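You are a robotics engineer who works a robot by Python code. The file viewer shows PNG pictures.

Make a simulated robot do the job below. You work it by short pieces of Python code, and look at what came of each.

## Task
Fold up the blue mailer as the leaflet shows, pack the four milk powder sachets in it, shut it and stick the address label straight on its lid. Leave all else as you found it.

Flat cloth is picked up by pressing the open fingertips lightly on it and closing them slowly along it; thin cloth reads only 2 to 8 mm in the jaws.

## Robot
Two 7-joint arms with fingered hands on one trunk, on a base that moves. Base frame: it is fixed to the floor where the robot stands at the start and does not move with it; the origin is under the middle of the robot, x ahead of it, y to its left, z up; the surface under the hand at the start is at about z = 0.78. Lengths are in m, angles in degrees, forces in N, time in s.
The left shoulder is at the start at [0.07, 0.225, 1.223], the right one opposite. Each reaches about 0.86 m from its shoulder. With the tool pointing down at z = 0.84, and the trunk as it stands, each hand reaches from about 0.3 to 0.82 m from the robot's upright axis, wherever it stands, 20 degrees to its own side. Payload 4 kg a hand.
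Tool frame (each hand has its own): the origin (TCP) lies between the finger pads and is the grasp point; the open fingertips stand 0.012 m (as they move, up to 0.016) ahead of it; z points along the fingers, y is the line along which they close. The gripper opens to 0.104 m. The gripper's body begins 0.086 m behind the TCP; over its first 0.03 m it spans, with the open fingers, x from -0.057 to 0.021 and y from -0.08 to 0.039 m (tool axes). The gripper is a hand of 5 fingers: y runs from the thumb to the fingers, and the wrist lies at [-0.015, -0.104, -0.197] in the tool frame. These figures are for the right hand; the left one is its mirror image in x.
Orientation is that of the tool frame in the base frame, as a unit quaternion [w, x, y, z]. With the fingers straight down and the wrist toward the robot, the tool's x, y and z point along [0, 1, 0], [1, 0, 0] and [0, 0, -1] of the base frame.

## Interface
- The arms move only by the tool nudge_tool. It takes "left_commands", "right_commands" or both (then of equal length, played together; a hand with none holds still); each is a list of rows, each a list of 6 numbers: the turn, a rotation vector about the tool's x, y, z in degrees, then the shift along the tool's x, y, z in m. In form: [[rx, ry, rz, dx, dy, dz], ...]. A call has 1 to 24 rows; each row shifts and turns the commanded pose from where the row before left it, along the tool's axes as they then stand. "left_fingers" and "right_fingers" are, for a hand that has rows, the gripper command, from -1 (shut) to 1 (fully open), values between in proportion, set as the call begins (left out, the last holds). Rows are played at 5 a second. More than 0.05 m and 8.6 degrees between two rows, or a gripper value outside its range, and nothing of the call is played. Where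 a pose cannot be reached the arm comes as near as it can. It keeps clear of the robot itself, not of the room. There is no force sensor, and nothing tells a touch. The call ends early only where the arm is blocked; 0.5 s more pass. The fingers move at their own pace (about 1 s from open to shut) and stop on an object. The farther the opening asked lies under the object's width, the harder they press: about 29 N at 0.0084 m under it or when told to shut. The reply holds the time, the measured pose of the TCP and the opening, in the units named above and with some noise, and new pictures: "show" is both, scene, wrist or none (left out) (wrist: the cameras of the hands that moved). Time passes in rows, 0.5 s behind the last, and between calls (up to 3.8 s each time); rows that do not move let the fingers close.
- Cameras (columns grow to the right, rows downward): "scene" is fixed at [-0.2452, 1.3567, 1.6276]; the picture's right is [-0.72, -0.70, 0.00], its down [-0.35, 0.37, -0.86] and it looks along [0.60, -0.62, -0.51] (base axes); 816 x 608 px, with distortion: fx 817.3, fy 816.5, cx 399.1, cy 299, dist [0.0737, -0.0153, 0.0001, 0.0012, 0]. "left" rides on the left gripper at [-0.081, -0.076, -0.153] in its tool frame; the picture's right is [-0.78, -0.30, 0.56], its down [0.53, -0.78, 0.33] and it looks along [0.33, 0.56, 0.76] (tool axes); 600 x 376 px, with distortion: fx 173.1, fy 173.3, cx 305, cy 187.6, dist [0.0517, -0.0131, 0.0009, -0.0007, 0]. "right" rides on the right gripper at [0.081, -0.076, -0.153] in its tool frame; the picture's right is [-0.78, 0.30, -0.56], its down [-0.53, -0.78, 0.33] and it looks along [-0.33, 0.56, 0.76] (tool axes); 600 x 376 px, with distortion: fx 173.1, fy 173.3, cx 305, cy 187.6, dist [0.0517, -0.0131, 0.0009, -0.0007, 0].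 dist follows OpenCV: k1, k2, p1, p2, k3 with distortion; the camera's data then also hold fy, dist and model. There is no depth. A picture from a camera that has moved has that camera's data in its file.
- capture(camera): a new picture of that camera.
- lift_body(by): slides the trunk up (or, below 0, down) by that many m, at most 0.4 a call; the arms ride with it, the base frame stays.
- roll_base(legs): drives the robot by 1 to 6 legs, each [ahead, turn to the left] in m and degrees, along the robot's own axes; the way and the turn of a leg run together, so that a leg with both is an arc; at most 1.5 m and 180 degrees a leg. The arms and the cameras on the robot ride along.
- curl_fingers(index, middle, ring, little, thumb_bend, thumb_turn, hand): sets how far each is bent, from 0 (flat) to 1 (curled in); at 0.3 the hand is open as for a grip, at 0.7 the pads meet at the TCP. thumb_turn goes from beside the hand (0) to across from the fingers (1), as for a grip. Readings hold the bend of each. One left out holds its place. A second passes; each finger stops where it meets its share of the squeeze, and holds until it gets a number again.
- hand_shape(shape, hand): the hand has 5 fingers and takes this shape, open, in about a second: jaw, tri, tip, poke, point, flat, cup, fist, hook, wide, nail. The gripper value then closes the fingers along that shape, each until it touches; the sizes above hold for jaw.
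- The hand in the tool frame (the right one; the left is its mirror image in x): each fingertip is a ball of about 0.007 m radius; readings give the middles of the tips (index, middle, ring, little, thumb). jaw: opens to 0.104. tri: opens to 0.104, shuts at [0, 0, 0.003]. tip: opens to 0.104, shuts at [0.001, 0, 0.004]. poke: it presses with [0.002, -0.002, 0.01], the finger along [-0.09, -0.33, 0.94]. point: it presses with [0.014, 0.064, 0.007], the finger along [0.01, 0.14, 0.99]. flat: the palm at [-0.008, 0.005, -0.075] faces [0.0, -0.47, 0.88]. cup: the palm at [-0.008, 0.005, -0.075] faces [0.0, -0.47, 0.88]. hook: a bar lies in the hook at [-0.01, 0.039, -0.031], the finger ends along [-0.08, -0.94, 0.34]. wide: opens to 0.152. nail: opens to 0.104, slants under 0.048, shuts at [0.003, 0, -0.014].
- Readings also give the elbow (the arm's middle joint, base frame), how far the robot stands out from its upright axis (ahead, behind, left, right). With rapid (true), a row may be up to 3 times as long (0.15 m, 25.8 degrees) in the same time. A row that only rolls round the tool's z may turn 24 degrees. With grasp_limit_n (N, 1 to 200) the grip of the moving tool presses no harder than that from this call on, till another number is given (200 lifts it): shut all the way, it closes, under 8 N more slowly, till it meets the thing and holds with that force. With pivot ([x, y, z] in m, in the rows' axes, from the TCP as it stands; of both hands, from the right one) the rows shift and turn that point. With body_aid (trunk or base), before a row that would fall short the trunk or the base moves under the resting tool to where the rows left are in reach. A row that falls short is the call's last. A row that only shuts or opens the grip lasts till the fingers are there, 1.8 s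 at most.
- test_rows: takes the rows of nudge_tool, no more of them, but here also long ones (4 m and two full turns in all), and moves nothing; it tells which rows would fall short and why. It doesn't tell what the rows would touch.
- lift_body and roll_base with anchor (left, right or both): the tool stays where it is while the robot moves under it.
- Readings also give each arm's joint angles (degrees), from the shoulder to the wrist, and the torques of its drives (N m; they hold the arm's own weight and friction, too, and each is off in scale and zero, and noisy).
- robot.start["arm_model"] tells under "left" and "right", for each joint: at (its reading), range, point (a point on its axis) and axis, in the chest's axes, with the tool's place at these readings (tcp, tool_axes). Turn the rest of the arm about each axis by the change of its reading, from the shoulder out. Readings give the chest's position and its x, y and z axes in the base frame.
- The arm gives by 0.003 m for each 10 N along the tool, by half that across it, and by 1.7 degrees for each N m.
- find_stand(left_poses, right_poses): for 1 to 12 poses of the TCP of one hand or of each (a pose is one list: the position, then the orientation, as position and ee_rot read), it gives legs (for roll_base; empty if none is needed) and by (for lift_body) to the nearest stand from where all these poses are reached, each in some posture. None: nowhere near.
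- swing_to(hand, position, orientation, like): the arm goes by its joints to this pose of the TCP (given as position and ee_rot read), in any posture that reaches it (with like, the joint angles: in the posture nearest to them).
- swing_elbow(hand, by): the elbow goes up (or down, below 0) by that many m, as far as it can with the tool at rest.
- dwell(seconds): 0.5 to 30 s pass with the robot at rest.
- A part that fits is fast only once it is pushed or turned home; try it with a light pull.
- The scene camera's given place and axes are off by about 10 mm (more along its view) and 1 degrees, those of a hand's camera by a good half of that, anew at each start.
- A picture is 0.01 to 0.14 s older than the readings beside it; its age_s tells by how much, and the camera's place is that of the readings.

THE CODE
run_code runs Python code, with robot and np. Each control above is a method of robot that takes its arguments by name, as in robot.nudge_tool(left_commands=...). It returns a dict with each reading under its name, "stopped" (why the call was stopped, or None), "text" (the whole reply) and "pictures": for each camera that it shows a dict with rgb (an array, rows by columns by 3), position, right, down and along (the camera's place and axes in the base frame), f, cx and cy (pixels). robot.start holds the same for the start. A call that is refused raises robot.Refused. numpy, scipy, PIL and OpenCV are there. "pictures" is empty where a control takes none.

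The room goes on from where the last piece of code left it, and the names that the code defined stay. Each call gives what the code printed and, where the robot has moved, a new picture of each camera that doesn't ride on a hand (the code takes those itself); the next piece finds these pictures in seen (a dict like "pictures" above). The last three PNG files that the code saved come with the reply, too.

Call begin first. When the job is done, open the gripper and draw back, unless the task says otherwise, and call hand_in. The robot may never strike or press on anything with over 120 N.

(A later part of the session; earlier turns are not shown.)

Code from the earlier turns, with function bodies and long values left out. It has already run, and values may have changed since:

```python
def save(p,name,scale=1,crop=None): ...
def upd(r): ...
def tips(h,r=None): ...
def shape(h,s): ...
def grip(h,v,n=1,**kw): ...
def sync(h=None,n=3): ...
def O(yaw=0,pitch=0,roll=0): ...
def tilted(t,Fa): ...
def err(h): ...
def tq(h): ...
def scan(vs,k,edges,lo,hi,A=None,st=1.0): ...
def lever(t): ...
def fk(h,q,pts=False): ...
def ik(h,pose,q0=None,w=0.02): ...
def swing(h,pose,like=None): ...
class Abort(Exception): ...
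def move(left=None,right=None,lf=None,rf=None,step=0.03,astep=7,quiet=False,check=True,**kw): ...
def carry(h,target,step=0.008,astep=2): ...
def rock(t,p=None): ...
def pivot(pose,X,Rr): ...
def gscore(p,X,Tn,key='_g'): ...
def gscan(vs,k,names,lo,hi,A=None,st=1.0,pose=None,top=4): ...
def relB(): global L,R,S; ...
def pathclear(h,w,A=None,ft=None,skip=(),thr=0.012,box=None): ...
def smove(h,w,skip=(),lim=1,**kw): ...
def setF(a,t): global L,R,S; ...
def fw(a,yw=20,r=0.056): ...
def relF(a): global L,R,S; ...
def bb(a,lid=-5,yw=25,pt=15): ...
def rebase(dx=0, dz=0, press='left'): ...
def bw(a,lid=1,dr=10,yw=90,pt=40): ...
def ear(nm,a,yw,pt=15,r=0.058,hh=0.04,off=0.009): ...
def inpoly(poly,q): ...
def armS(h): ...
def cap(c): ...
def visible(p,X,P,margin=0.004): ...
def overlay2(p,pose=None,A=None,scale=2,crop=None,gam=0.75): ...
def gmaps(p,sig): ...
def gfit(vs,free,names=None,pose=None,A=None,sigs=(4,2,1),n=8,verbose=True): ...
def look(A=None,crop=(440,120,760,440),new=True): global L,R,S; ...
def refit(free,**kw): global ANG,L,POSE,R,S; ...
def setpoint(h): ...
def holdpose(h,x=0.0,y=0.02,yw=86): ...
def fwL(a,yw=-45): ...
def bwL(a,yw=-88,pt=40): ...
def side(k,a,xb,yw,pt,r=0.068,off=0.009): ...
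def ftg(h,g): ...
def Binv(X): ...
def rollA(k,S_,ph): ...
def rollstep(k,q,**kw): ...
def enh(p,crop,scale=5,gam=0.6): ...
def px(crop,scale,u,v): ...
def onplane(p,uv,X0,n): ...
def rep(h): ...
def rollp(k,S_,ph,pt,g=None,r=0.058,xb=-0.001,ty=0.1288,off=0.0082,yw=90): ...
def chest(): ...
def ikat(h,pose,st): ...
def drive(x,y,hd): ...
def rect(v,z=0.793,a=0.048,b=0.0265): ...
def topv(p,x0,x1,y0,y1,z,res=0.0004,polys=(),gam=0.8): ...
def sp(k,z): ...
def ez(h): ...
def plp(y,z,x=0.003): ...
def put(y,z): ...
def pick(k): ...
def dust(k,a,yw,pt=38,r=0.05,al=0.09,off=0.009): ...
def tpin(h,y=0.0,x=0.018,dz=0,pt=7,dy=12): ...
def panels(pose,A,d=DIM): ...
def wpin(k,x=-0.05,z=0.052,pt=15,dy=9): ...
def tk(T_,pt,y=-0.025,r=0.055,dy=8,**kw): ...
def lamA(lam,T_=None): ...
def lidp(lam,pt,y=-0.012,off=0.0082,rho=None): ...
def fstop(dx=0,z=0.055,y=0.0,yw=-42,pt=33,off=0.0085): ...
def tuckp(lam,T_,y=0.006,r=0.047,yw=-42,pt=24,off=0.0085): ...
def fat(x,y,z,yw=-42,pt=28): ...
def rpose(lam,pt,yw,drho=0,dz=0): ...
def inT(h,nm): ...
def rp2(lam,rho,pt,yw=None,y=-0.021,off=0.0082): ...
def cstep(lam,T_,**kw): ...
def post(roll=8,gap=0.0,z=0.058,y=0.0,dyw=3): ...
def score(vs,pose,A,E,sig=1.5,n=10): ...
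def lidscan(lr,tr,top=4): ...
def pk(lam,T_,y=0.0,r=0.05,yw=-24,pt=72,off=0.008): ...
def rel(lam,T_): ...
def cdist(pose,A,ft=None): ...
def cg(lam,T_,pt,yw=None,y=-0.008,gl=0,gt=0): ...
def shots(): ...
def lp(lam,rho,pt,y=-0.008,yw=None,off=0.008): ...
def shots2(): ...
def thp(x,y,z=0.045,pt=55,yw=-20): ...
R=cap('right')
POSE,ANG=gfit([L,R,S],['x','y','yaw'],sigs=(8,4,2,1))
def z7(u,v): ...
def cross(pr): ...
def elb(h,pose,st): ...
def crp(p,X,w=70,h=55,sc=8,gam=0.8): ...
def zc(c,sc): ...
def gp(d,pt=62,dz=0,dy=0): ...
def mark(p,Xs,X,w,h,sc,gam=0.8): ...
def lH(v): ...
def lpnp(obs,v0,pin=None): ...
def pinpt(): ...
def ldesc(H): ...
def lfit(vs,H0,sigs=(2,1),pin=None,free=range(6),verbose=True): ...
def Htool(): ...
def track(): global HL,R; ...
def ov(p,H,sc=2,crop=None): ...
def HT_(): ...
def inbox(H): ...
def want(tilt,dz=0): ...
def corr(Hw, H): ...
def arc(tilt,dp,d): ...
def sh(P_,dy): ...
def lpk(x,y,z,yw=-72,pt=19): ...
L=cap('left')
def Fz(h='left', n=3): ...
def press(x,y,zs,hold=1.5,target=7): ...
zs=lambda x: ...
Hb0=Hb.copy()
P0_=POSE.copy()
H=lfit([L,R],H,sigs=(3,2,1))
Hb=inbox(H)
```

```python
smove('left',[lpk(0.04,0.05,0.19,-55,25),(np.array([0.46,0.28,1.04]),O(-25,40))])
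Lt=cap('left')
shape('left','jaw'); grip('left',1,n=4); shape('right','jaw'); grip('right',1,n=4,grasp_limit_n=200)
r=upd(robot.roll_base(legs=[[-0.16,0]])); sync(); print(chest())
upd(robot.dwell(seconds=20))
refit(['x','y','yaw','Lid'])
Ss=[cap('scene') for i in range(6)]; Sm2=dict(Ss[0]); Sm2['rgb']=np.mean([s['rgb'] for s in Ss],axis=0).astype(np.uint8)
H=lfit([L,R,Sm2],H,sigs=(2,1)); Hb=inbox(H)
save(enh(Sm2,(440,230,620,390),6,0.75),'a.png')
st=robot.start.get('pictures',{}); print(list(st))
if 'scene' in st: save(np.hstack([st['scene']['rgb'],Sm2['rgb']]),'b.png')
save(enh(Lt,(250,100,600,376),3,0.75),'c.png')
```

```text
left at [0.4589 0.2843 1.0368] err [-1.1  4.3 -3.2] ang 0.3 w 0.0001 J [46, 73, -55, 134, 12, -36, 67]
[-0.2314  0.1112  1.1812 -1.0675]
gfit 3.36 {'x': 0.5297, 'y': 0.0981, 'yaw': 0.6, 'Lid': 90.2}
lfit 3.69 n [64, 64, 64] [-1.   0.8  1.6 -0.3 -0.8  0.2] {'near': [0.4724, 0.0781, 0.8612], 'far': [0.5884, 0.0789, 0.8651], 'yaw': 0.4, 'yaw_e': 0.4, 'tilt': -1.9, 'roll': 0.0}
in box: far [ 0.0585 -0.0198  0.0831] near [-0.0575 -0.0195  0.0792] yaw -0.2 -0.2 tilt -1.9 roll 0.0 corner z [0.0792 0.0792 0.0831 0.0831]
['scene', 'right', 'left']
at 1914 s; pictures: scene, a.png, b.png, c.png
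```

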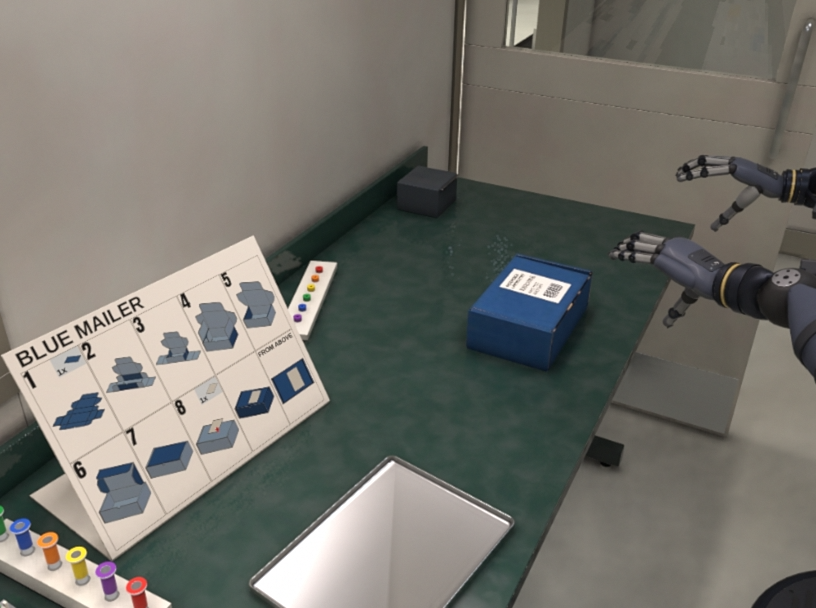

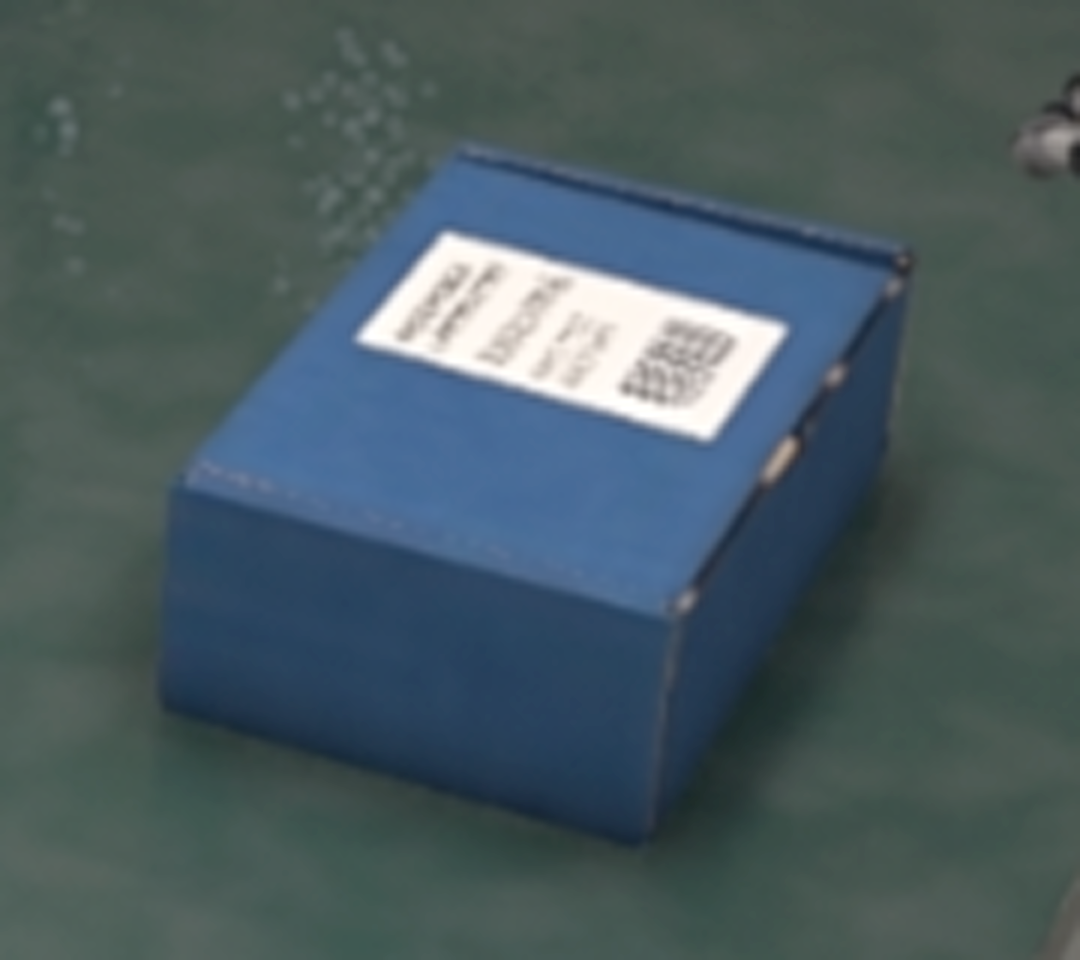

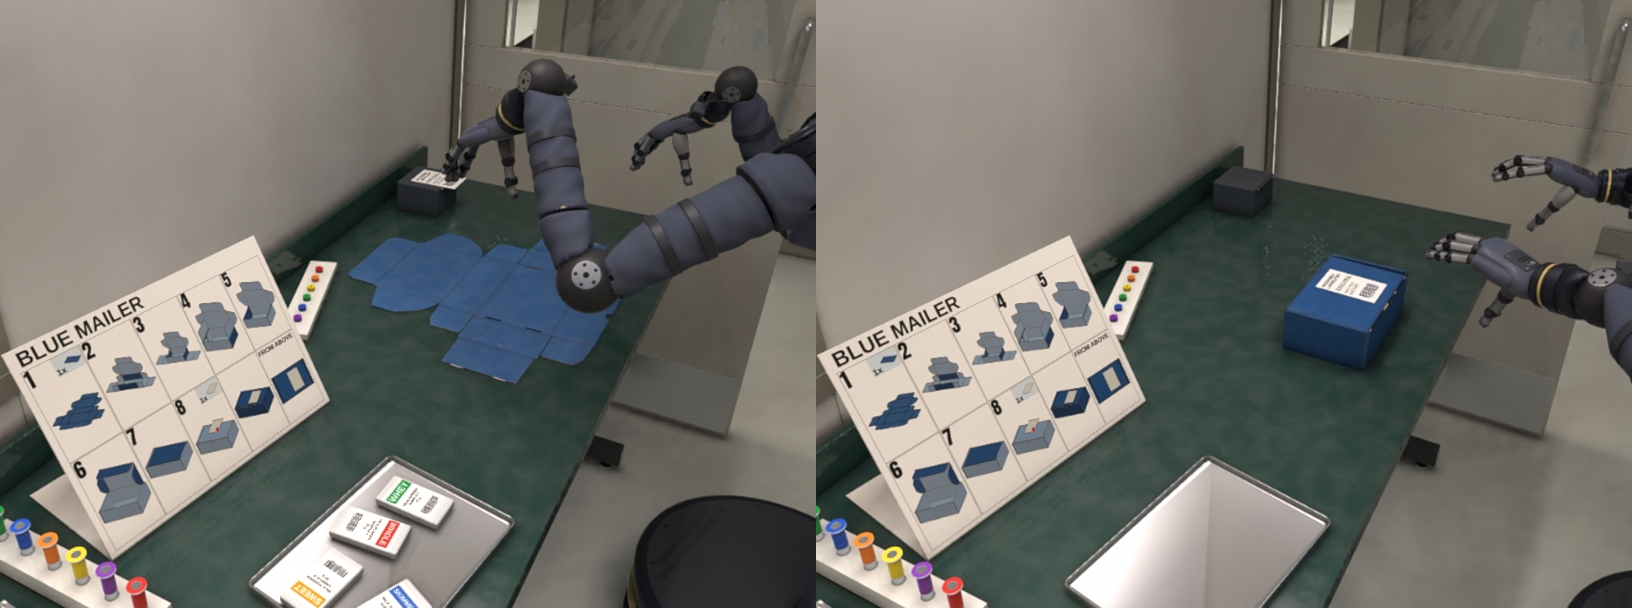

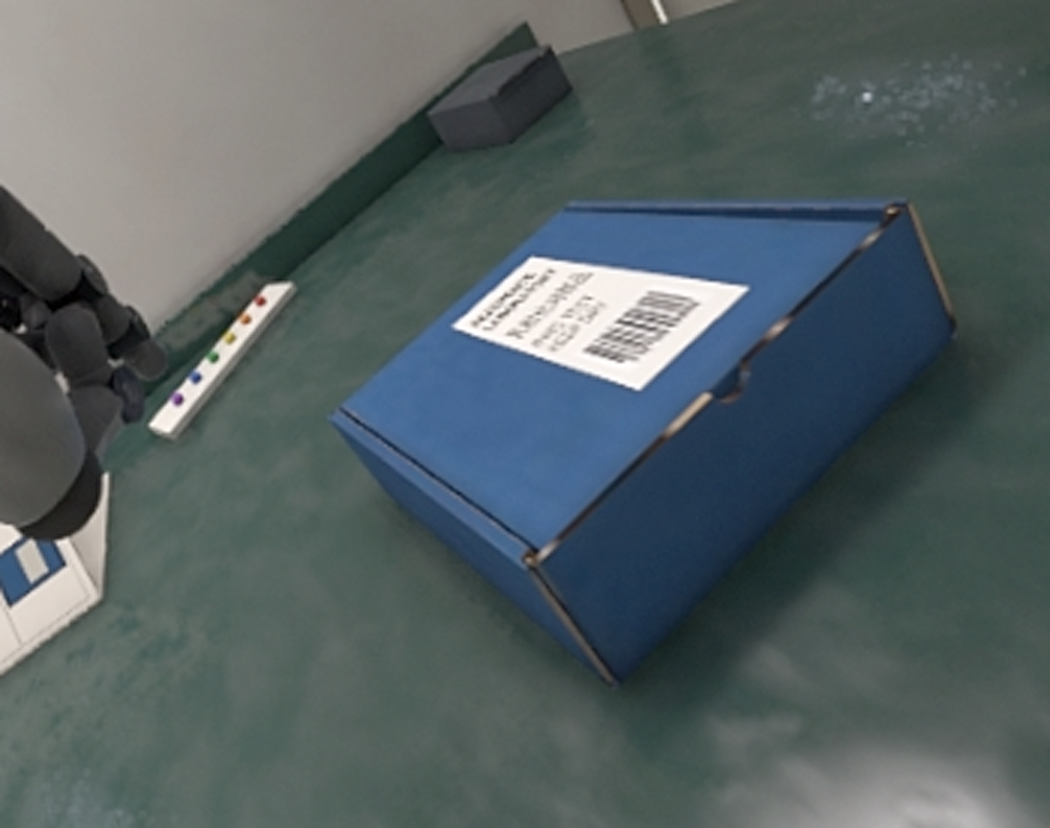

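Request:
hand_in()

```text
Handed in.
```

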